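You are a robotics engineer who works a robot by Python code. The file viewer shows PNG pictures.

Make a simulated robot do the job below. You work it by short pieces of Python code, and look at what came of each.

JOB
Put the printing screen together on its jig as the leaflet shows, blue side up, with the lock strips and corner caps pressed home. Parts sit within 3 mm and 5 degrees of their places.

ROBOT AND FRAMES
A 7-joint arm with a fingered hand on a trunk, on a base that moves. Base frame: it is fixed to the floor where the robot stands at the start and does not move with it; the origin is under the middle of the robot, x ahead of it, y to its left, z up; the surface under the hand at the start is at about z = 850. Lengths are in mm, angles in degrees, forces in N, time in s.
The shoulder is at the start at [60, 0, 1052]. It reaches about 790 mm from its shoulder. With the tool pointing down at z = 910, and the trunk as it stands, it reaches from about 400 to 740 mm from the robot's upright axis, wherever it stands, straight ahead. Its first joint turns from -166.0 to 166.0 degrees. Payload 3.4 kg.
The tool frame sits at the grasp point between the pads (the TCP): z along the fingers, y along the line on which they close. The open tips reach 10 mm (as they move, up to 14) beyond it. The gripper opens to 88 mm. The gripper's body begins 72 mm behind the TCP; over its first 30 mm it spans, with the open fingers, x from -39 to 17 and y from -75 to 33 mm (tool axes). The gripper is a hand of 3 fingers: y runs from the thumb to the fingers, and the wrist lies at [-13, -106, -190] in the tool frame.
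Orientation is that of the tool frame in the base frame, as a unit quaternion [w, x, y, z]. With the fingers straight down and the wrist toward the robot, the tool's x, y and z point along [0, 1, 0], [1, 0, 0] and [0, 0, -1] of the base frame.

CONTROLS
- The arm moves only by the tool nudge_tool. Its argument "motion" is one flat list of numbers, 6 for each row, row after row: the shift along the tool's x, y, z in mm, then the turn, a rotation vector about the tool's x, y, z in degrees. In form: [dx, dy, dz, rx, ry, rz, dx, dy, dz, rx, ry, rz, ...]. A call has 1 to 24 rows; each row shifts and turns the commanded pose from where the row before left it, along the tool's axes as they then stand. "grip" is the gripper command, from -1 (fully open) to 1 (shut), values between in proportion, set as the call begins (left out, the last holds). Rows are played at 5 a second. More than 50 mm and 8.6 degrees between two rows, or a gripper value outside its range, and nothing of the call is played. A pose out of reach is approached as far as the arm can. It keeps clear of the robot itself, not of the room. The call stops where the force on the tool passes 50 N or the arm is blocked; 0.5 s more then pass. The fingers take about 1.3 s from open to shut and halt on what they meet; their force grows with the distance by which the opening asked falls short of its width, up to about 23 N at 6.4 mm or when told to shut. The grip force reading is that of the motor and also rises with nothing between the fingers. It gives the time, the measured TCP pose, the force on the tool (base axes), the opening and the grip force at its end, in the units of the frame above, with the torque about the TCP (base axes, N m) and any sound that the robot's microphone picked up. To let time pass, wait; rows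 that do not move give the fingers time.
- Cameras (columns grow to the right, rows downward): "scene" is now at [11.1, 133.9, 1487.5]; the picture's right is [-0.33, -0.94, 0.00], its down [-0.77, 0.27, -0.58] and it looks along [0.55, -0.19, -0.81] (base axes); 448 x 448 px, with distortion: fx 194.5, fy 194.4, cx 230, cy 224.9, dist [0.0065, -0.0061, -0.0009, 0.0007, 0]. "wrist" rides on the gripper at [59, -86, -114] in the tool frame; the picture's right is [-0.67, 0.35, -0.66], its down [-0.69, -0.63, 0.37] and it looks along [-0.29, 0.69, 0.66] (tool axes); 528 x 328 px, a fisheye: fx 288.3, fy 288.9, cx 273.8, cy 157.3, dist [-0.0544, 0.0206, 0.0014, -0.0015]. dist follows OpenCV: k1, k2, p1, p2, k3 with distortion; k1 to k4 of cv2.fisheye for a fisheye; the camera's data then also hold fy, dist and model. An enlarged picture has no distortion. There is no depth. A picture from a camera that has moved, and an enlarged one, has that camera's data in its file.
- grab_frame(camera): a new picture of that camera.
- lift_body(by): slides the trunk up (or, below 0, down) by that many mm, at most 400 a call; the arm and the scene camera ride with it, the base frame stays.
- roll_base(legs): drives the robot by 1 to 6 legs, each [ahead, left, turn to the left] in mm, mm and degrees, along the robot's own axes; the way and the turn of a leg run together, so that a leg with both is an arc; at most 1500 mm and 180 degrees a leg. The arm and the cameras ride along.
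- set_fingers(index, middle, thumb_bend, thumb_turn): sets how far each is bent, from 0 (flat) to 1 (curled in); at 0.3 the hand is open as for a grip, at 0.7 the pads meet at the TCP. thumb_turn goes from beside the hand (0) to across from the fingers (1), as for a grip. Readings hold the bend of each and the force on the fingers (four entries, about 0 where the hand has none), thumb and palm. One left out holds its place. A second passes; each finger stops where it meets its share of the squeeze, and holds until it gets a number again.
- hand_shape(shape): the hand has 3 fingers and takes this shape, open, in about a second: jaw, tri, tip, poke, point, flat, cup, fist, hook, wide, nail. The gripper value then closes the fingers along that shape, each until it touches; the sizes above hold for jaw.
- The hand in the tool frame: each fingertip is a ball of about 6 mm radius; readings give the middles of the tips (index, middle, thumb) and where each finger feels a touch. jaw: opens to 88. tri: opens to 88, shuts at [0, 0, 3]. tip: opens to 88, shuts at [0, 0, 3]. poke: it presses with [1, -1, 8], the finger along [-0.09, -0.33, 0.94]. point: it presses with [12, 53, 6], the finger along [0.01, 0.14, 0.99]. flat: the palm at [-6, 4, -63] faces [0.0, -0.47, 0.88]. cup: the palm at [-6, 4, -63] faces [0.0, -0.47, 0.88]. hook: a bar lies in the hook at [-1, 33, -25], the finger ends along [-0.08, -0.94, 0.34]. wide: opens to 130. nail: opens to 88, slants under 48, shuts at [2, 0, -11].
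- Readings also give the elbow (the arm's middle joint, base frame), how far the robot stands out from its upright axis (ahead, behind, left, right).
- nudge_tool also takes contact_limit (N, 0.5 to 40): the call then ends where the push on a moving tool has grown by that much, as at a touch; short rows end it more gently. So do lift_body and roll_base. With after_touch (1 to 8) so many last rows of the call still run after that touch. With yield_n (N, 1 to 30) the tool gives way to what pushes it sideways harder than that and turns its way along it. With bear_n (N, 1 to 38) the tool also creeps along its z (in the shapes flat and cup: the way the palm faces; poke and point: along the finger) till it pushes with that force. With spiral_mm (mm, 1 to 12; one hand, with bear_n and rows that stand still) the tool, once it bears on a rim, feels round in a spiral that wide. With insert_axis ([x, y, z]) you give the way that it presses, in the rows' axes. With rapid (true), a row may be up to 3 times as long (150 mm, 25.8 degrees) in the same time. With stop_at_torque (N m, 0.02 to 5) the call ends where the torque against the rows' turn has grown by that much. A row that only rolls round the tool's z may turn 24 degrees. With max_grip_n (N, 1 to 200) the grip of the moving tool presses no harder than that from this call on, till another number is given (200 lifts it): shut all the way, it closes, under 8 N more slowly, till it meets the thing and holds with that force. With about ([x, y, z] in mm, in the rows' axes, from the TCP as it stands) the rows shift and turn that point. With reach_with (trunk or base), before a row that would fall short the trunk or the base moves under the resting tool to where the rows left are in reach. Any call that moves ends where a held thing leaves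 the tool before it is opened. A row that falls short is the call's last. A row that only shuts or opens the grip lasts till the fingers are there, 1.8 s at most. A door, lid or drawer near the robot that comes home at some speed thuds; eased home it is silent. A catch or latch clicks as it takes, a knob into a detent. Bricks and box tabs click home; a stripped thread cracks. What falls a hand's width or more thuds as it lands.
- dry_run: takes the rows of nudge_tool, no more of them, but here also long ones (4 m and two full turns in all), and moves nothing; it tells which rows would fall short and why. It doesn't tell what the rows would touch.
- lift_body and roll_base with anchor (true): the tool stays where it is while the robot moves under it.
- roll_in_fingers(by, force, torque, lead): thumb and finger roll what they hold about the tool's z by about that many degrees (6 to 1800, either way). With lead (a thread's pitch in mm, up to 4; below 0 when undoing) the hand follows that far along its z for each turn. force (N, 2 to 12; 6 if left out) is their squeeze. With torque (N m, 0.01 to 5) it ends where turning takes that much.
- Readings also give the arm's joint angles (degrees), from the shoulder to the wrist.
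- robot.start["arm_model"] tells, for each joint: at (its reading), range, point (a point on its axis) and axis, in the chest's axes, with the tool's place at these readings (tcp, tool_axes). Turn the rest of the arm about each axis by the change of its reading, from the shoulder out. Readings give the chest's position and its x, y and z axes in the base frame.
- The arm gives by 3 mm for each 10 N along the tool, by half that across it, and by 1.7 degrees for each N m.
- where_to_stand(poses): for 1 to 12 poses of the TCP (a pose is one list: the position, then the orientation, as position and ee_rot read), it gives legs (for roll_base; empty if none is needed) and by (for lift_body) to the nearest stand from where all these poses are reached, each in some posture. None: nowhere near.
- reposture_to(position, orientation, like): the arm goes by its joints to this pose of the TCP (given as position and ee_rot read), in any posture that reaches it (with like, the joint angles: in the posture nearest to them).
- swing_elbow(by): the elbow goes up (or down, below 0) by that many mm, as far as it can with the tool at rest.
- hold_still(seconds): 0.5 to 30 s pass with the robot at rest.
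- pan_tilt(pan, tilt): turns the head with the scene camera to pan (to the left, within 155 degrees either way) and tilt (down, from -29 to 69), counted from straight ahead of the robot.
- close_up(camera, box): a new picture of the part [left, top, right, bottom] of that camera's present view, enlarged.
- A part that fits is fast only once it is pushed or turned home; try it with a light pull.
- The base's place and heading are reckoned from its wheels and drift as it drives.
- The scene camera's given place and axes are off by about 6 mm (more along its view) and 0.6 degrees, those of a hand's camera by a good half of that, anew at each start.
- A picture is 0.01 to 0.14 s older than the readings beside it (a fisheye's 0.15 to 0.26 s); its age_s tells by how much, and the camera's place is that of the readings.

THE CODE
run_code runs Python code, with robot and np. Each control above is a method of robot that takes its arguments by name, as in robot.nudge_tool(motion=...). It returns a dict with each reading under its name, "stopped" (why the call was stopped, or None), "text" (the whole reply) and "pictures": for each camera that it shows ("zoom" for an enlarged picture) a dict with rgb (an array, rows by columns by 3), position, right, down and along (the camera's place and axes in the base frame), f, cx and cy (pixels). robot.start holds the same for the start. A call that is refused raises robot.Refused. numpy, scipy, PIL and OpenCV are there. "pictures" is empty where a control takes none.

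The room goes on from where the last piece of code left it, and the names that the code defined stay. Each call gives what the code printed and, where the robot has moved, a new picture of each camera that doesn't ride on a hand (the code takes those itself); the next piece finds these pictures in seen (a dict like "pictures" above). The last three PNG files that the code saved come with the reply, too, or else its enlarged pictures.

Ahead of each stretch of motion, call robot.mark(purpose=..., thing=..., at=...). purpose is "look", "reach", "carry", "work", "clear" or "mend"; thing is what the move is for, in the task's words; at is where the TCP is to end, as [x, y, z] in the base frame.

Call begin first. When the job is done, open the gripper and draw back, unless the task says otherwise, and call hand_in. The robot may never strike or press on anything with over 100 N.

Request:
begin()

```text
The code runs in /workdir/runs/start0.
time: 0.0
position: [431.2, 179.0, 1105.7]
ee_rot: [0.0, 0.707, 0.707, 0.0]
contact_force: [-0.2, -0.4, 0.9]
torque: [0.01, -0.03, 0.0]
gripper_width: 87.5
grasp_force: 0.1
shape: jaw
bend: [0.3, 0.3, 0.3, 0.97]
finger forces: [0.0, 0.0, 0.1, 0.1, 0.0, 0.1]
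fingertips: [[4.5, 49.9, 2.0], [-9.2, 50.2, 2.7], [0.8, -50.1, 2.1]]
joint angles: [-27.8, -7.6, 3.8, 107.2, -23.6, 50.2, 42.1]
elbow: [59.7, 4.8, 1317.7]
trunk travel left (down, up): [-525.0, 65.0]
robot x, y, heading: [0.6, -2.2, -0.2]
stands out: [494.0, 245.0, 256.0, 236.0]
chest position: [0.0, -0.0, 1051.8]
chest axes: [[1.0, 0.0, 0.0006], [0.0, 1.0, -0.0007], [-0.0006, 0.0007, 1.0]]
head pan, tilt: [-19.3, 54.3]
at 0 s; pictures: scene
```

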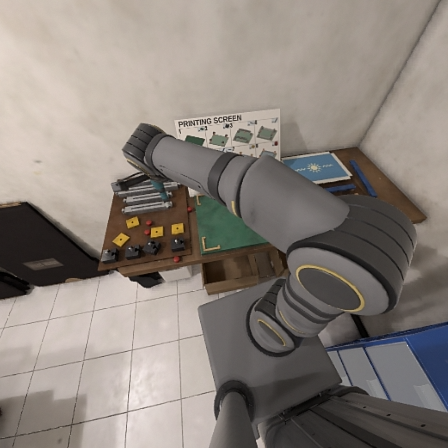

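```python
import pprint
print({k:(v if k!='pictures' else None) for k,v in robot.start.items()})
from PIL import Image
def save(p,name,scale=1):
    im=Image.fromarray(np.asarray(p['rgb']).astype('uint8'))
    if scale!=1: im=im.resize((int(im.width*scale),int(im.height*scale)),Image.LANCZOS)
    im.save(name)
r=robot.close_up(camera='scene',box=[170,100,290,190]); print(r['text']); save(r['pictures']['zoom'],'a.png')
print({k:v for k,v in r['pictures']['zoom'].items() if k!='rgb'}, r['pictures']['zoom']['rgb'].shape)
r=robot.close_up(camera='scene',box=[90,160,210,280]); save(r['pictures']['zoom'],'b.png')
r=robot.grab_frame(camera='wrist'); print(r['text']); save(r['pictures']['wrist'],'c.png',2)
print({k:v for k,v in r['pictures']['wrist'].items() if k!='rgb'})
```

```text
{'stopped': None, 'text': 'time: 0.0\nposition: [431.2, 179.0, 1105.7]\nee_rot: [0.0, 0.707, 0.707, 0.0]\ncontact_force: [-0.2, -0.4, 0.9]\ntorque: [0.01, -0.03, 0.0]\ngripper_width: 87.5\ngrasp_force: 0.1\nshape: jaw\nbend: [0.3, 0.3, 0.3, 0.97]\nfinger forces: [0.0, 0.0, 0.1, 0.1, 0.0, 0.1]\nfingertips: [[4.5, 49.9, 2.0], [-9.2, 50.2, 2.7], [0.8, -50.1, 2.1]]\njoint angles: [-27.8, -7.6, 3.8, 107.2, -23.6, 50.2, 42.1]\nelbow: [59.7, 4.8, 1317.7]\ntrunk travel left (down, up): [-525.0, 65.0]\nrobot x, y, heading: [0.6, -2.2, -0.2]\nstands out: [494.0, 245.0, 256.0, 236.0]\nchest position: [0.0, -0.0, 1051.8]\nchest axes: [[1.0, 0.0, 0.0006], [0.0, 1.0, -0.0007], [-0.0006, 0.0007, 1.0]]\nhead pan, tilt: [-19.3, 54.3]', 'time': 0.0, 'position': [431.2, 179.0, 1105.7], 'ee_rot': [0.0, 0.707, 0.707, 0.0], 'contact_force': [-0.2, -0.4, 0.9], 'torque': [0.01, -0.03, 0.0], 'gripper_width': 87.5, 'grasp_force': 0.1, 'shape': 'jaw', 'bend': [0.3, 0.3, 0.3, 0.97], 'finger forces': [0.0, 0.0, 0.1, 0.1, 0.0,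 0.1], 'fingertips': [[4.5, 49.9, 2.0], [-9.2, 50.2, 2.7], [0.8, -50.1, 2.1]], 'joint angles': [-27.8, -7.6, 3.8, 107.2, -23.6, 50.2, 42.1], 'elbow': [59.7, 4.8, 1317.7], 'trunk travel left (down, up)': [-525.0, 65.0], 'robot x, y, heading': [0.6, -2.2, -0.2], 'stands out': [494.0, 245.0, 256.0, 236.0], 'chest position': [0.0, -0.0, 1051.8], 'chest axes': [[1.0, 0.0, 0.0006], [0.0, 1.0, -0.0007], [-0.0006, 0.0007, 1.0]], 'head pan, tilt': [-19.3, 54.3], 'pictures': None, 'arm_model': {'at': [-27.79, -7.56, 3.85, 107.19, -23.65, 50.24, 42.1], 'range': [[-164.0, 164.0], [-84.0, 118.0], [-147.0, 147.0], [2.0, 147.0], [-164.0, 164.0], [-115.0, 115.0], [-172.0, 172.0]], 'point': [[60.5, -0.7, -153.2], [60.6, -0.8, 0.3], [51.5, -5.6, 77.8], [59.3, 0.9, 262.9], [147.6, 55.4, 280.0], [325.1, 164.3, 244.6], [367.2, 164.3, 188.7]], 'axis': [[-0.0006, 0.0007, -1.0], [-0.4663, 0.8846, 0.0009], [-0.1158, -0.0621, 0.9913], [-0.5241, 0.8516, -0.0079], [0.8403, 0.5156, -0.1676], [-0.5357, 0.7422, -0.4026], [0.6014, 0.0007, -0.799]], 'slides': [False, False, False, False, False, False, False], 'tcp': [430.9, 177.1, 54.8], 'tool_axes': [[-0.0001, 1.0, 0.0008], [1.0, 0.0001, -0.0005], [-0.0005, 0.0008, -1.0]]}}
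3.74 times; it has an f, cx and cy of its own
{'position': array([  11.1,  133.9, 1487.5]), 'right': array([-3.304e-01, -9.438e-01,  5.000e-04]), 'down': array([-0.7666,  0.268 , -0.5836]), 'along': array([ 0.5507, -0.1932, -0.8121]), 'f': 727.2, 'cx': 224.1, 'cy': 521.9, 'age_s': 0.085} (448, 448, 3)
taken
{'position': array([ 344.8,  237. , 1221.2]), 'right': array([ 0.3475, -0.6702,  0.6558]), 'down': array([-0.63  , -0.6849, -0.3661]), 'along': array([ 0.6945, -0.2859, -0.6602]), 'f': 288.3, 'cx': 273.8, 'cy': 157.3, 'fy': 288.9, 'dist': array([-0.0544,  0.0206,  0.0014, -0.0015]), 'model': 'fisheye', 'age_s': 0.201}
at 0 s; pictures: a.png, b.png, c.png
```

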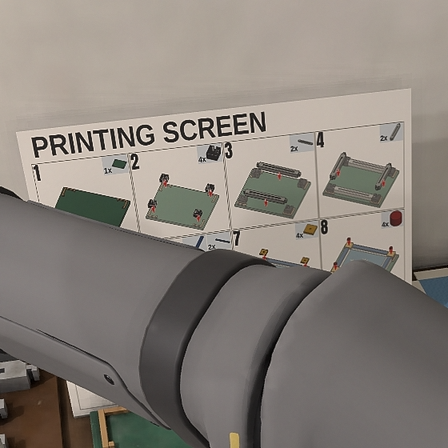

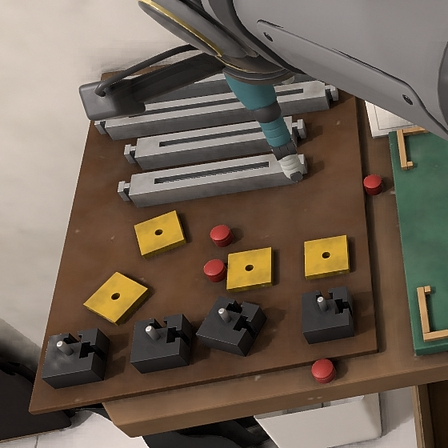

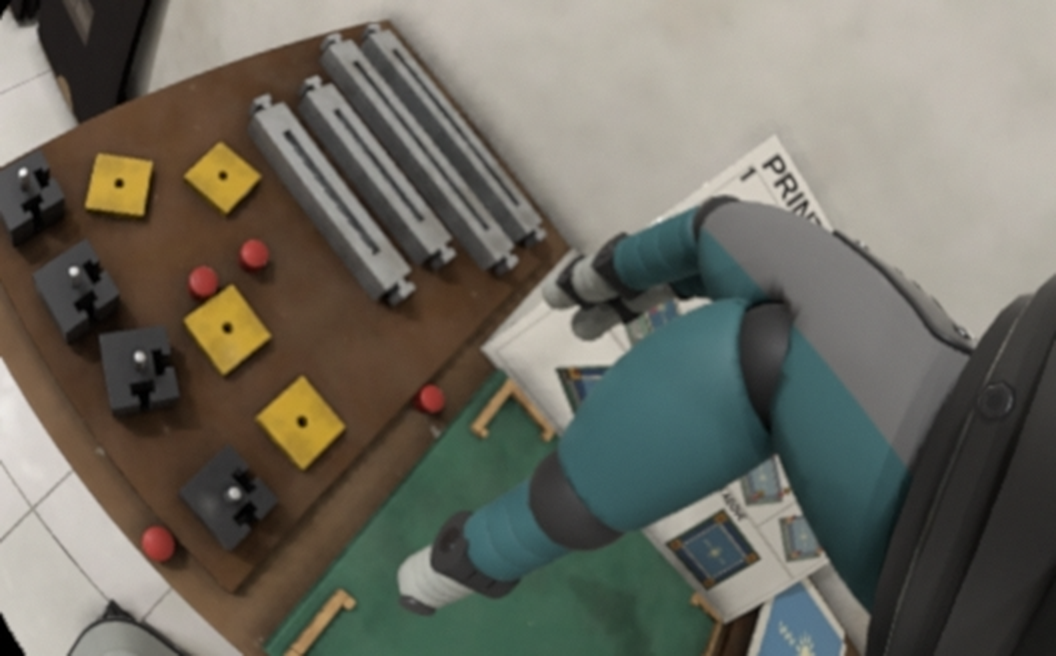

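```python
def zoom(box,name,cam='scene',scale=2):
    r=robot.close_up(camera=cam,box=box); p=r['pictures']['zoom']; save(p,name,scale); return p
z1=zoom([215,105,285,175],'a.png')
z2=zoom([280,140,390,250],'b.png')
z3=zoom([180,190,300,310],'c.png')
```

```text
at 0 s; pictures: a.png, b.png, c.png
```

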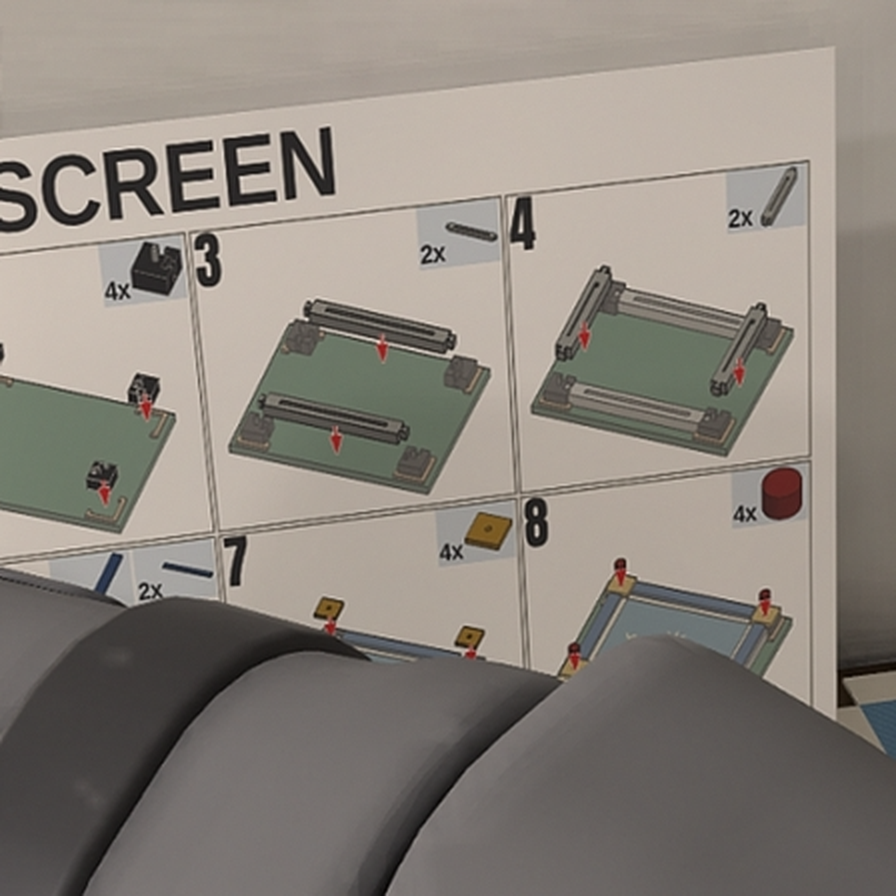

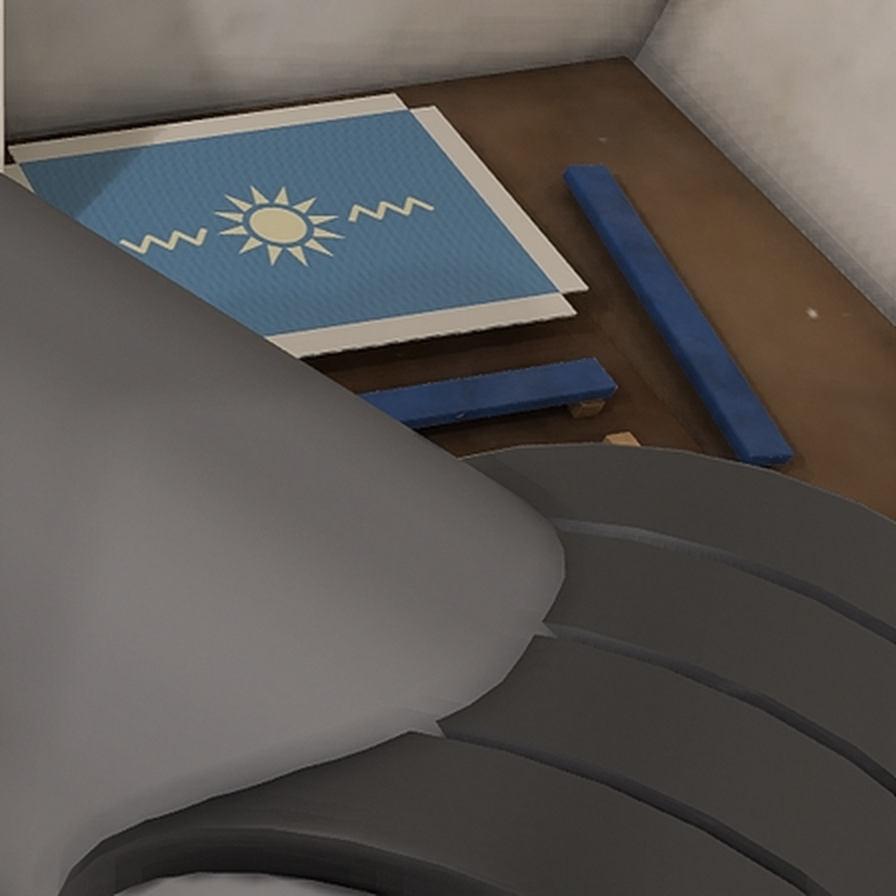

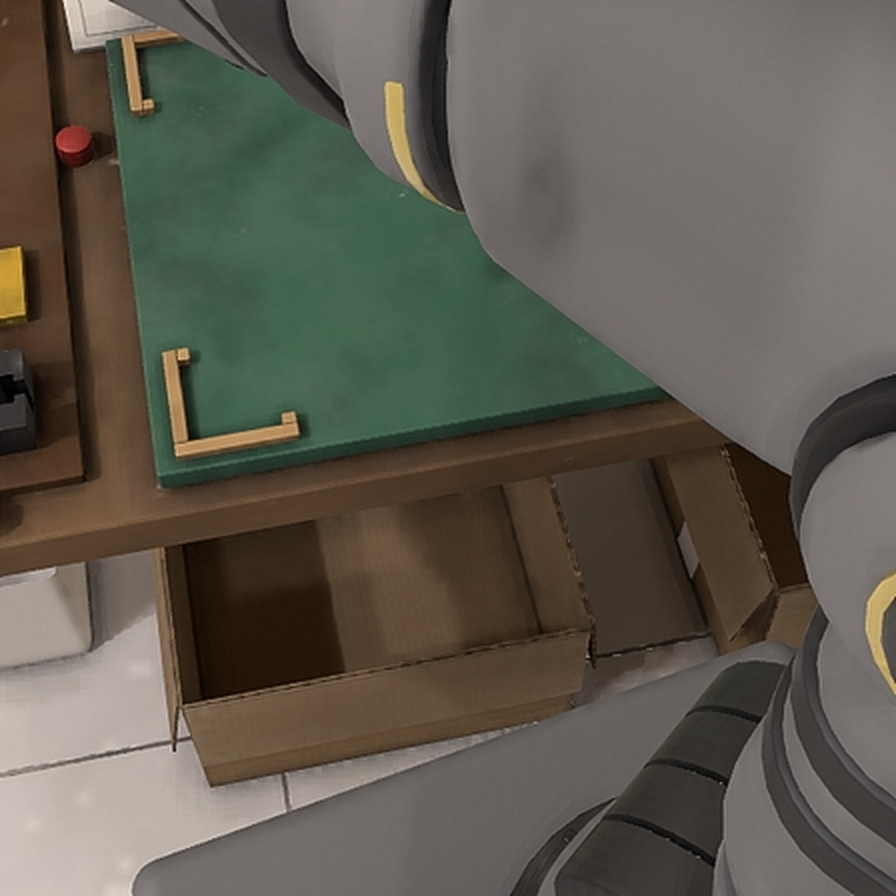

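```python
import cv2
from scipy.spatial.transform import Rotation as Rot
np.set_printoptions(precision=1,suppress=True,linewidth=160)
def Rcam(p): return np.array([p['right'],p['down'],p['along']],float)
def Kmat(p): return np.array([[p['f'],0,p['cx']],[0,p.get('fy',p['f']),p['cy']],[0,0,1]],float)
def ray(p,u,v):
    K=Kmat(p); pt=np.array([[[u,v]]],float)
    if p.get('model')=='fisheye': n=cv2.fisheye.undistortPoints(pt,K,np.array(p['dist'],float))[0,0]
    elif 'dist' in p and p['dist'] is not None: n=cv2.undistortPoints(pt,K,np.array(p['dist'],float))[0,0]
    else: n=np.array([(u-p['cx'])/p['f'],(v-p['cy'])/p.get('fy',p['f'])])
    d=Rcam(p).T@np.array([n[0],n[1],1]); return d/np.linalg.norm(d)
def onz(p,u,v,z):
    d=ray(p,u,v); o=np.array(p['position'],float); return o+d*(z-o[2])/d[2]
def proj(p,X):
    X=np.atleast_2d(np.array(X,float)); c=(X-np.array(p['position']))@Rcam(p).T; K=Kmat(p)
    if p.get('model')=='fisheye': return cv2.fisheye.projectPoints(c[None],np.zeros(3),np.zeros(3),K,np.array(p['dist'],float))[0][0]
    dist=np.array(p['dist'],float) if p.get('dist') is not None else np.zeros(5)
    return cv2.projectPoints(c,np.zeros(3),np.zeros(3),K,dist)[0][:,0]
def tri(obs):
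    A=np.zeros((3,3));b=np.zeros(3)
    for p,u,v in obs:
        d=ray(p,u,v);M=np.eye(3)-np.outer(d,d);A+=M;b+=M@np.array(p['position'])
    X=np.linalg.solve(A,b)
    return X,[float(np.linalg.norm(np.cross(ray(p,u,v),X-np.array(p['position'])))) for p,u,v in obs]
S0=robot.grab_frame(camera='scene')['pictures']['scene']
W0=robot.grab_frame(camera='wrist')['pictures']['wrist']
print({k:v for k,v in S0.items() if k!='rgb'})
zb=zoom([90,160,210,280],'b.png')
zw=zoom([0,0,264,328],'c.png','wrist',2)
print(zw['rgb'].shape,{k:v for k,v in zw.items() if k!='rgb'})
# stereo of plates' holes
for nm,(a,b) in {'p1':((325,255),(302,421)),'p2':((249,267),(227,327)),'p3':((160,232),(223,175)),'p4':((116,296),(119,183)),'cap1':((322,368),(157,542)),'cap2':((373,182),(432,398)),'stud1':((321,299),(233,493)),'stud4':((60,345),(23,175))}.items():
    print(nm,tri([(zb,*a),(W0,b[0]/2,b[1]/2)]))
```

```text
{'position': array([  11.1,  133.9, 1487.5]), 'right': array([-0.3, -0.9,  0. ]), 'down': array([-0.8,  0.3, -0.6]), 'along': array([ 0.6, -0.2, -0.8]), 'f': 194.5, 'cx': 230.0, 'cy': 224.9, 'fy': 194.4, 'dist': array([ 0., -0., -0.,  0.,  0.]), 'model': 'radial', 'age_s': 0.085}
(528, 528, 3) {'position': array([ 344.8,  237. , 1221.2]), 'right': array([ 0.3, -0.7,  0.7]), 'down': array([-0.6, -0.7, -0.4]), 'along': array([ 0.7, -0.3, -0.7]), 'f': 123.1, 'cx': 263.8, 'cy': 263.8, 'age_s': 0.201}
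p1 (array([493.3, 191.8, 849.4]), [5.834341574854237, 5.834341574854176])
p2 (array([501.1, 271.1, 856.1]), [7.213163031725863, 7.213163031725755])
p3 (array([568.8, 352.1, 873. ]), [8.112654615015725, 8.112654615015478])
p4 (array([497.3, 394.2, 879.4]), [7.470869021766491, 7.470869021766527])
cap1 (array([360.3, 219.6, 856.1]), [7.253363049629374, 7.253363049629357])
cap2 (array([593.4, 118.6, 829.6]), [4.454278836210739, 4.454278836210878])
stud1 (array([412.4, 202.6, 891. ]), [6.898738680253327, 6.898738680253266])
stud4 (array([436.3, 428.5, 909.3]), [6.035785135334435, 6.035785135334528])
at 0 s; pictures: b.png, c.png
```

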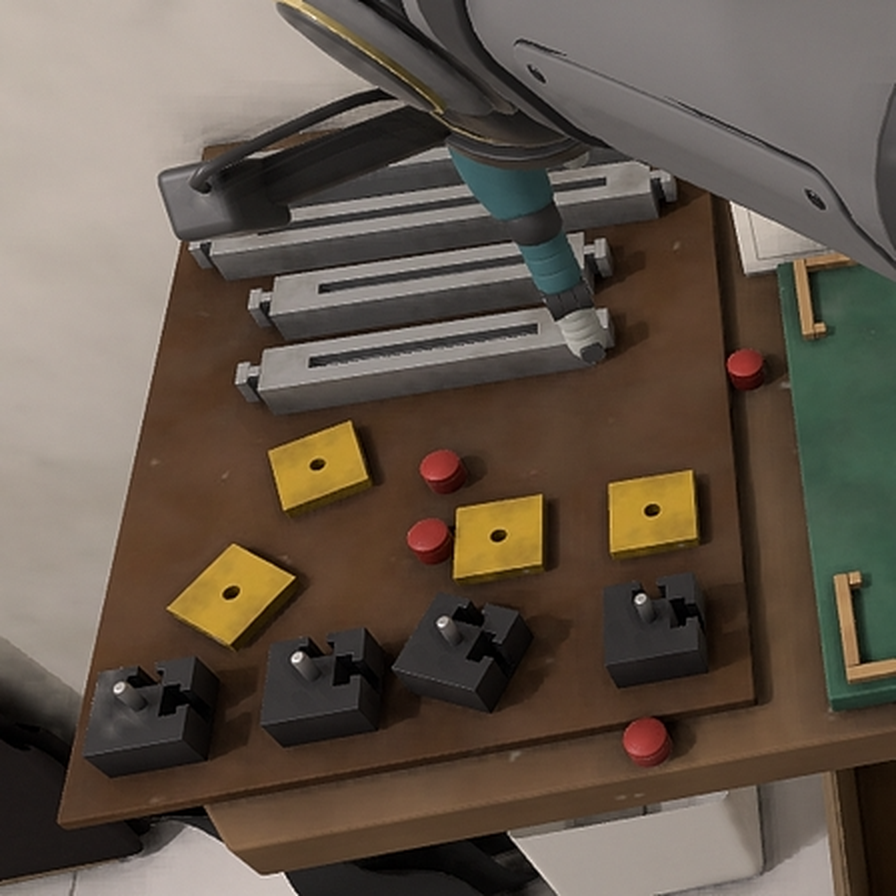

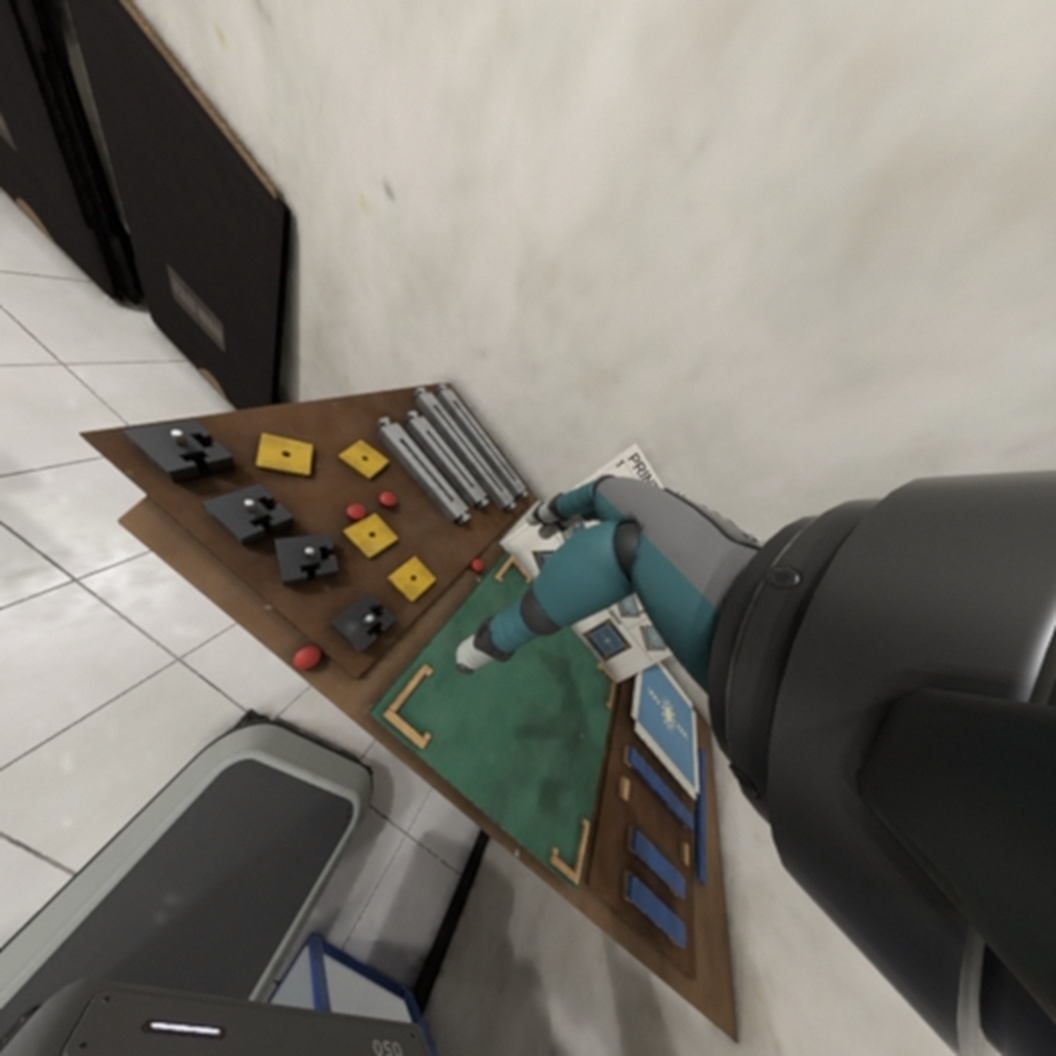

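```python
def ortho(p,z,x0,x1,y0,y1,s=2.0,grid=20,name=None):
    # image up = +x, image left = +y
    H=int((x1-x0)*s);W=int((y1-y0)*s)
    xs=x1-(np.arange(H)+.5)/s; ys=y1-(np.arange(W)+.5)/s
    X=np.stack(list(np.meshgrid(xs,ys,indexing='ij'))+[np.full((H,W),float(z))],-1).reshape(-1,3)
    uv=proj(p,X).reshape(H,W,2).astype(np.float32)
    im=cv2.remap(np.asarray(p['rgb']).astype('uint8'),uv[...,0],uv[...,1],cv2.INTER_CUBIC)
    if grid:
        ov=im.copy()
        for x in range(int(np.ceil(x0/grid))*grid,int(x1)+1,grid):
            r=int(round((x1-x)*s-.5)); cv2.line(ov,(0,r),(W,r),(0,255,255),1); cv2.putText(im,str(x),(2,r-2),0,.4,(255,255,0),1);cv2.putText(ov,str(x),(2,r-2),0,.4,(255,255,0),1)
        for y in range(int(np.ceil(y0/grid))*grid,int(y1)+1,grid):
            c=int(round((y1-y)*s-.5)); cv2.line(ov,(c,0),(c,H),(0,255,255),1); cv2.putText(im,str(y),(c+2,12),0,.4,(255,255,0),1);cv2.putText(ov,str(y),(c+2,12),0,.4,(255,255,0),1)
        im=cv2.addWeighted(im,.75,ov,.25,0)
    if name: Image.fromarray(im).save(name)
    return im
ortho(zb,885,350,800,100,520,2.2,50,'a.png')
zk=zoom([130,225,190,285],'b.png')
zl=zoom([195,115,245,165],'c.png')
```

```text
at 0 s; pictures: a.png, b.png, c.png
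```

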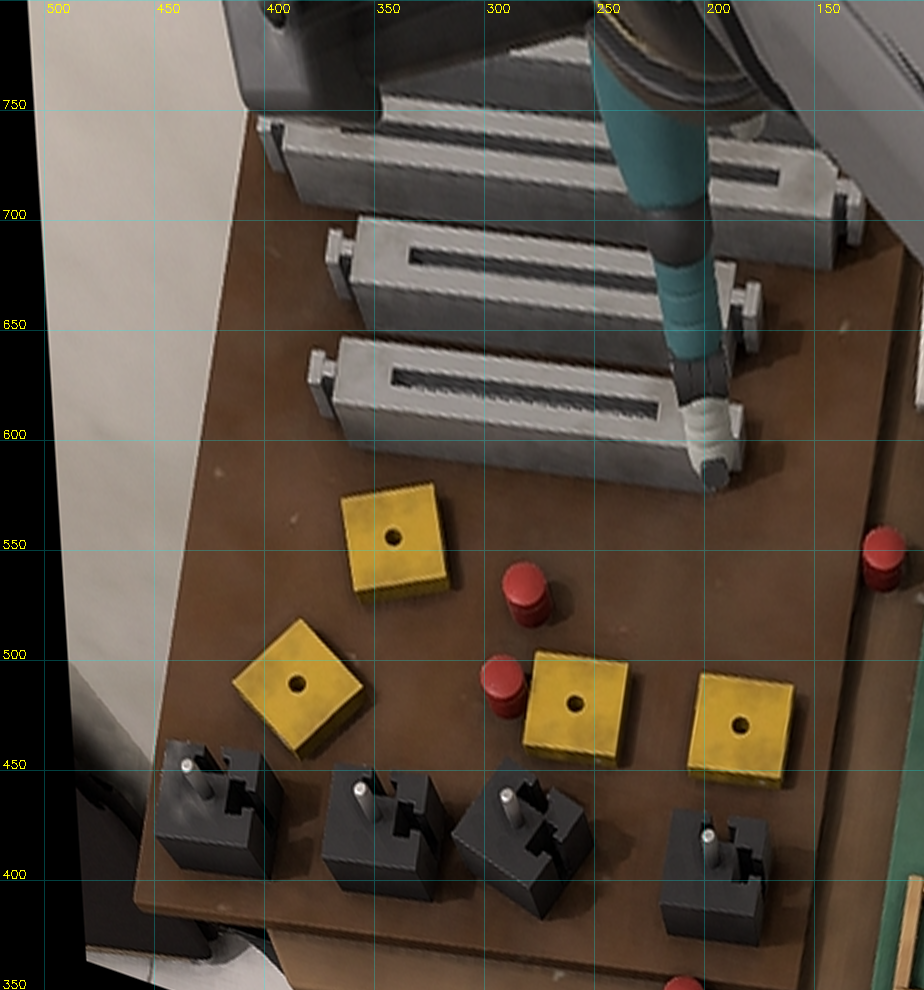

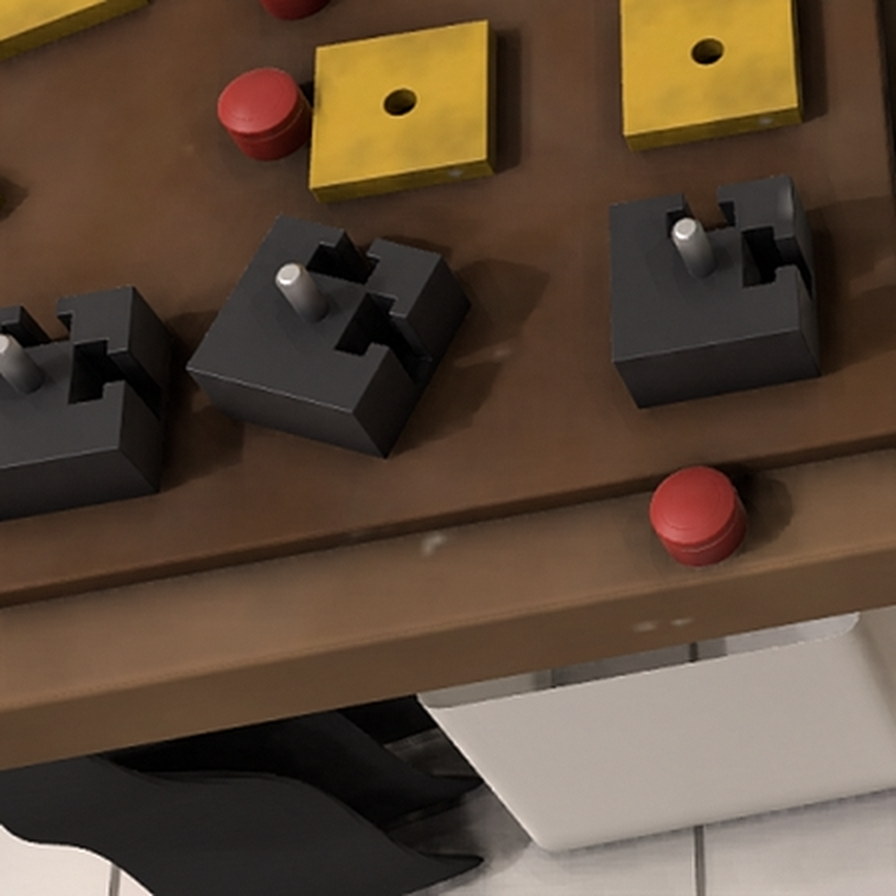

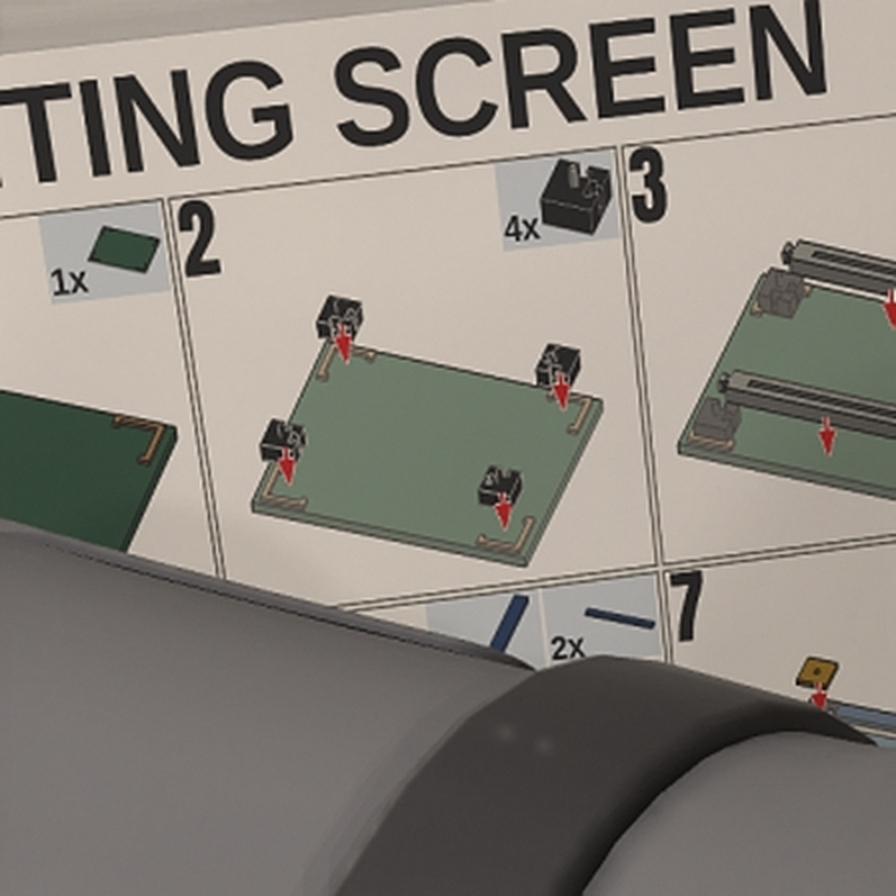

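```python
def Rq(q): return Rot.from_quat([q[1],q[2],q[3],q[0]]).as_matrix()
def qR(R):
    q=Rot.from_matrix(R).as_quat(); return [float(q[3]),float(q[0]),float(q[1]),float(q[2])]
R0=np.array([[0,1,0],[1,0,0],[0,0,-1.]])
def Rz(a): return Rot.from_euler('z',a,degrees=True).as_matrix()
def Rdown(psi,pitch=0,roll=0):
    # pitch>0: fingers point outward (toward tool +y); roll about tool y
    return Rz(psi)@R0@Rot.from_euler('x',-pitch,degrees=True).as_matrix()@Rot.from_euler('y',roll,degrees=True).as_matrix()
def yawof(R): return float(np.degrees(np.arctan2(R[1,1],R[0,1])))
class St: pass
st=St(); st.p=np.array(robot.start['position'],float); st.R=Rq(robot.start['ee_rot']); st.last=robot.start
st.cp=st.p.copy(); st.cR=st.R.copy()
def rows_for(poses,p,R):
    out=[]
    for q,Q in poses:
        out+=list(R.T@(np.array(q,float)-p))+list(Rot.from_matrix(R.T@Q).as_rotvec(degrees=True)); p=np.array(q,float);R=Q
    return [float(x) for x in out]
def dry(poses):
    r=robot.dry_run(motion=rows_for(poses,st.cp,st.cR)); return r['text']
print(dry([([430,425,1000],Rdown(-4)),([430,425,880],Rdown(-4))]))
for nm,P in {'NL':[400,85,880],'FL':[590,65,880],'NR':[375,-170,880],'FR':[565,-190,880],'b1':[410,195,880],'b2':[425,283,880],'b4':[430,425,880]}.items():
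    for ps in (-96,-6,84):
        print(nm,ps,dry([([P[0],P[1],1000],Rdown(ps)),(P,Rdown(ps))])[:330])
```

```text
every row is in reach
fingertips at the last pose, as now bent (base frame): [[478.0, 425.0, 879.0], [478.0, 411.0, 878.0], [379.0, 427.0, 880.0]]
NL -96 every row is in reach
fingertips at the last pose, as now bent (base frame): [[399.0, 35.0, 879.0], [385.0, 35.0, 878.0], [404.0, 134.0, 880.0]]
NL -6 every row is in reach
fingertips at the last pose, as now bent (base frame): [[448.0, 84.0, 879.0], [448.0, 70.0, 878.0], [349.0, 89.0, 880.0]]
NL 84 every row is in reach
fingertips at the last pose, as now bent (base frame): [[399.0, 133.0, 879.0], [413.0, 133.0, 878.0], [394.0, 34.0, 880.0]]
FL -96 every row is in reach
fingertips at the last pose, as now bent (base frame): [[589.0, 15.0, 879.0], [575.0, 15.0, 878.0], [594.0, 114.0, 880.0]]
FL -6 every row is in reach
fingertips at the last pose, as now bent (base frame): [[638.0, 64.0, 879.0], [638.0, 50.0, 878.0], [539.0, 69.0, 880.0]]
FL 84 every row is in reach
fingertips at the last pose, as now bent (base frame): [[589.0, 113.0, 879.0], [603.0, 113.0, 878.0], [584.0, 14.0, 880.0]]
NR -96 every row is in reach
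fingertips at the last pose, as now bent (base frame): [[374.0, -220.0, 879.0], [360.0, -220.0, 878.0], [379.0, -121.0, 880.0]]
NR -6 every row is in reach
fingertips at the last pose, as now bent (base frame): [[423.0, -171.0, 879.0], [423.0, -185.0, 878.0], [324.0, -166.0, 880.0]]
NR 84 every row is in reach
fingertips at the last pose, as now bent (base frame): [[374.0, -122.0, 879.0], [388.0, -122.0, 878.0], [369.0, -221.0, 880.0]]
FR -96 every row is in reach
fingertips at the last pose, as now bent (base frame): [[564.0, -240.0, 879.0], [550.0, -240.0, 878.0], [569.0, -141.0, 880.0]]
FR -6 every row is in reach
fingertips at the last pose, as now bent (base frame): [[613.0, -191.0, 879.0], [613.0, -205.0, 878.0], [514.0, -186.0, 880.0]]
FR 84 would fall short: row 1, 2 (row 1: the arm is stretched; short by 28.0 mm and 6.0 degrees; no clear posture reaches the last pose from here; it does with the base 100.0 mm ahead and 0.0 to the left; it does with the tool turned by [-3.0, -30.0, 0.0] degrees about the base axes; with reach_with the robot looks for a place from wh
b1 -96 every row is in reach
fingertips at the last pose, as now bent (base frame): [[409.0, 145.0, 879.0], [395.0, 145.0, 878.0], [414.0, 244.0, 880.0]]
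b1 -6 every row is in reach
fingertips at the last pose, as now bent (base frame): [[458.0, 194.0, 879.0], [458.0, 180.0, 878.0], [359.0, 199.0, 880.0]]
b1 84 every row is in reach
fingertips at the last pose, as now bent (base frame): [[409.0, 243.0, 879.0], [423.0, 243.0, 878.0], [404.0, 144.0, 880.0]]
b2 -96 every row is in reach
fingertips at the last pose, as now bent (base frame): [[424.0, 233.0, 879.0], [410.0, 233.0, 878.0], [429.0, 332.0, 880.0]]
b2 -6 every row is in reach
fingertips at the last pose, as now bent (base frame): [[473.0, 282.0, 879.0], [473.0, 268.0, 878.0], [374.0, 287.0, 880.0]]
b2 84 every row is in reach
fingertips at the last pose, as now bent (base frame): [[424.0, 331.0, 879.0], [438.0, 331.0, 878.0], [419.0, 232.0, 880.0]]
b4 -96 would fall short: row 1, 2 (row 1: joint 6 at its end (1 is at the shoulder); short by 77.0 mm and 28.0 degrees; no clear posture reaches the last pose from here; it does with the base 141.0 mm ahead and 141.0 to the left; with reach_with the robot looks for a place from which the rows are in reach)
fingertips at the last pose, 
b4 -6 every row is in reach
fingertips at the last pose, as now bent (base frame): [[478.0, 424.0, 879.0], [478.0, 410.0, 878.0], [379.0, 429.0, 880.0]]
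b4 84 every row is in reach
fingertips at the last pose, as now bent (base frame): [[429.0, 473.0, 879.0], [443.0, 473.0, 878.0], [424.0, 374.0, 880.0]]
at 0 s; pictures: scene
```

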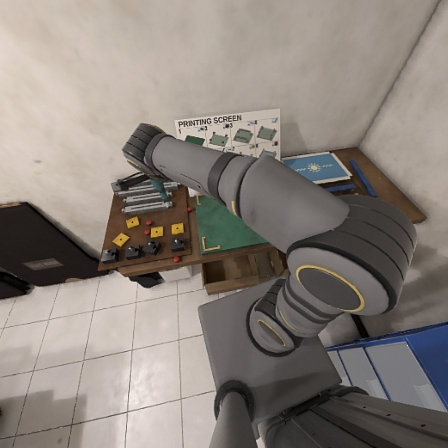

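```python
from scipy.spatial.transform import Slerp
from scipy.interpolate import CubicSpline, PchipInterpolator
LOG=[]
def upd(r,show=True):
    st.last=r; st.p=np.array(r['position'],float); st.R=Rq(r['ee_rot']); LOG.append({k:v for k,v in r.items() if k!='pictures'})
    if show:
        print('t',r['time'],'stop:',r['stopped'],'| p',st.p,'yaw %.1f'%yawof(st.R),'tz',np.round(st.R[:,2]*57.3,1)[:2],'| F',r['contact_force'],'T',r['torque'],'w',r['gripper_width'],'g',r['grasp_force'],'| cmd-meas',st.cp-st.p)
        extra=[l for l in r['text'].split('\n') if not any(l.startswith(k) for k in ('time','position','ee_rot','contact_force','torque','gripper_width','grasp_force','shape','bend','finger forces','fingertips','joint angles','elbow','trunk travel','robot x','stands out','chest','head pan'))]
        if extra: print('   ',extra)
    return r
def sync(): st.cp=st.p.copy(); st.cR=st.R.copy()
def play(poses,**kw):
    r=robot.nudge_tool(motion=rows_for(poses,st.cp,st.cR),**kw)
    st.cp=np.array(poses[-1][0],float); st.cR=poses[-1][1]
    upd(r)
    if r['stopped'] or any(k in kw for k in('yield_n','bear_n')): sync()
    return r
def path(way,vmax=42,wmax=7.8,blend=35,minrows=2,p0=None,R0_=None):
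    # way: list of (p,R); corners rounded, eased at both ends
    P=[st.cp if p0 is None else np.array(p0,float)]+[np.array(w[0],float) for w in way]; Rs=[st.cR if R0_ is None else R0_]+[w[1] for w in way]
    pts=[];rots=[]
    for i in range(len(P)-1):
        rv=Rot.from_matrix(Rs[i].T@Rs[i+1]).as_rotvec()
        L=max(np.linalg.norm(P[i+1]-P[i]),np.degrees(np.linalg.norm(rv))*vmax/wmax,1e-3); n=max(int(L),1)
        for k in range(n): pts.append(P[i]+(P[i+1]-P[i])*k/n); rots.append(Rs[i]@Rot.from_rotvec(rv*k/n).as_matrix())
    pts.append(P[-1]);rots.append(Rs[-1]); pts=np.array(pts);rots=np.array(rots);N=len(pts)
    def at(s):
        i=int(round(s*(N-1))); h=int(min(blend,i,N-1-i)) if len(way)>1 else 0
        if h==0:
            f=s*(N-1);i0=min(int(f),N-2);t=f-i0
            return pts[i0]*(1-t)+pts[i0+1]*t, rots[i0]@Rot.from_rotvec(Rot.from_matrix(rots[i0].T@rots[i0+1]).as_rotvec()*t).as_matrix()
        return pts[i-h:i+h+1].mean(0),Rot.from_matrix(rots[i-h:i+h+1]).mean().as_matrix()
    n=max(minrows,int(np.ceil((N-1)/vmax))+(2 if N>60 else 1))
    w=np.ones(n)
    if n>=4: w[0]=w[-1]=0.35; w[1]=w[-2]=0.8 if n>4 else 1
    elif n>=2: w[-1]=0.6
    s=np.cumsum(w)/w.sum()
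    out=[at(x) for x in s[:-1]]+[(P[-1],Rs[-1])]
    return out
def go(way,vmax=42,wmax=7.8,blend=35,minrows=2,**kw):
    ps=path(way,vmax,wmax,blend,minrows)
    while len(ps)>24:
        r=play(ps[:24],**kw); ps=ps[24:]
        if r['stopped']: return r
    return play(ps,**kw)
PICS={}
def wpic(key,name=None,scale=2):
    p=robot.grab_frame(camera='wrist')['pictures']['wrist']; p=dict(p); p['tp']=st.p.copy();p['tR']=st.R.copy(); PICS[key]=p
    if name: save(p,name,scale)
    return p
W0=dict(W0);W0['tp']=st.p.copy();W0['tR']=st.R.copy();PICS['w0']=W0
robot.mark(purpose='reach',thing='corner block',at=[426,420,990])
go([([426,420,990],Rdown(-4))],grip=-0.7)
print(st.last['text'])
```

```text
t 2.5 stop: None | p [424.6 419.4 990.4] yaw -3.7 tz [0. 0.] | F [0.1, 0.1, 0.5] T [0.02, 0.0, -0.01] w 77.8 g 0.0 | cmd-meas [ 1.4  0.6 -0.4]
    ["joints allow a turn about the tool's z of: [40.0, -130.0]"]
time: 2.5
position: [424.6, 419.4, 990.4]
ee_rot: [0.0, 0.73, 0.684, 0.0]
contact_force: [0.1, 0.1, 0.5]
torque: [0.02, 0.0, -0.01]
gripper_width: 77.8
grasp_force: 0.0
shape: jaw
bend: [0.36, 0.36, 0.33, 0.98]
finger forces: [0.0, 0.0, 0.0, 0.0, 0.0, 0.0]
fingertips: [[4.5, 43.0, 3.5], [-8.7, 43.6, 3.0], [-0.4, -43.5, 2.9]]
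joint angles: [-49.0, 36.5, 13.6, 71.9, -47.1, 61.9, 81.8]
elbow: [173.3, 143.4, 1238.5]
joints allow a turn about the tool's z of: [40.0, -130.0]
trunk travel left (down, up): [-525.0, 65.0]
robot x, y, heading: [0.6, -2.2, -0.2]
stands out: [488.0, 245.0, 503.0, 236.0]
chest position: [0.2, 0.5, 1051.8]
chest axes: [[1.0, 0.0, 0.0004], [0.0, 1.0, -0.0012], [-0.0004, 0.0012, 1.0]]
head pan, tilt: [-19.3, 54.3]
at 2 s; pictures: scene
```

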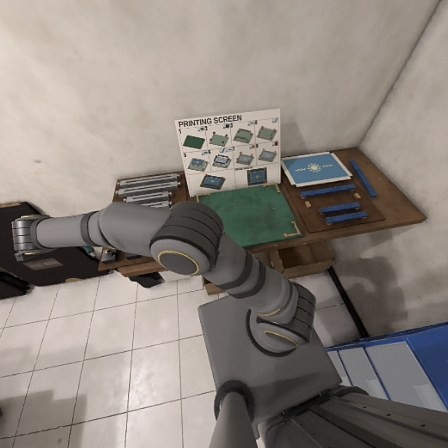

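```python
S1=seen['scene']
L1=zoom([172,100,292,200],'a.png')
L2=zoom([180,142,235,197],'b.png')
L3=zoom([228,138,283,193],'c.png')
```

```text
at 2 s; pictures: a.png, b.png, c.png
```

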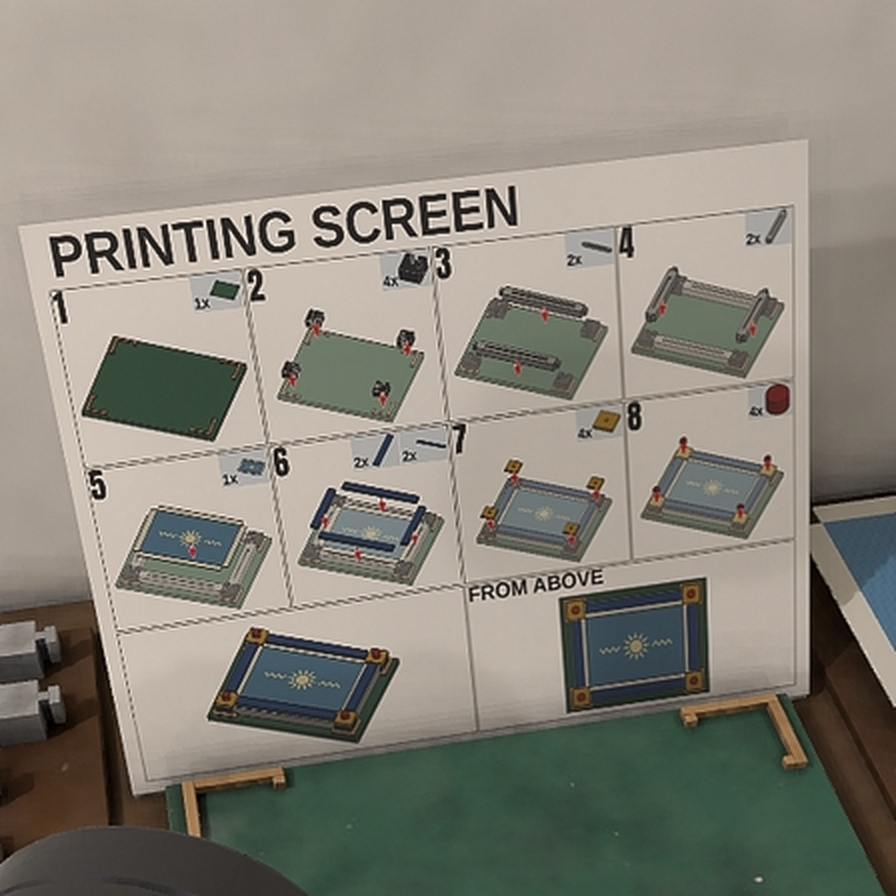

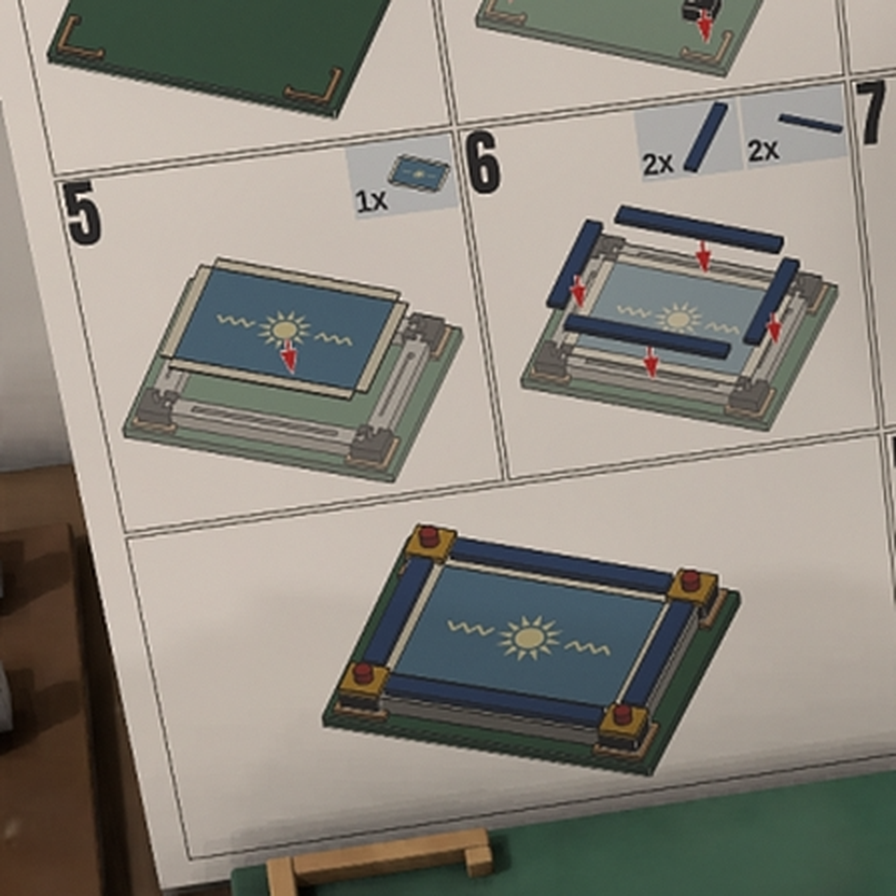

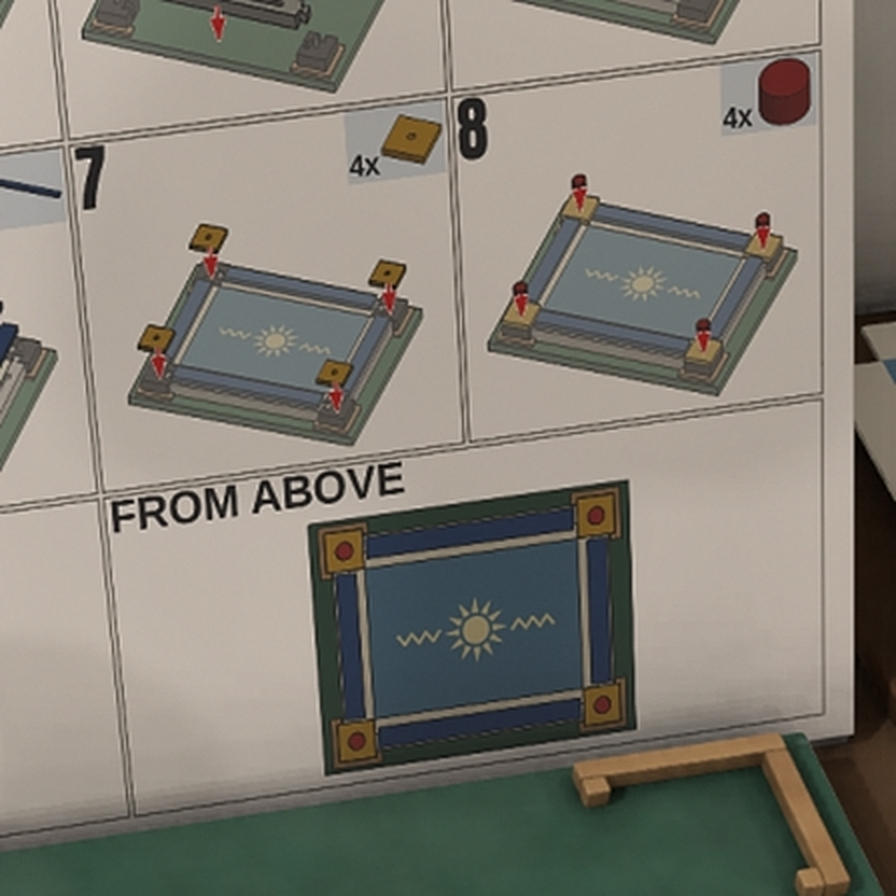

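```python
J1=zoom([195,165,305,260],'a.png')
M1=zoom([278,135,390,240],'b.png')
W1=wpic('w1','c.png')
```

```text
at 2 s; pictures: a.png, b.png, c.png
```

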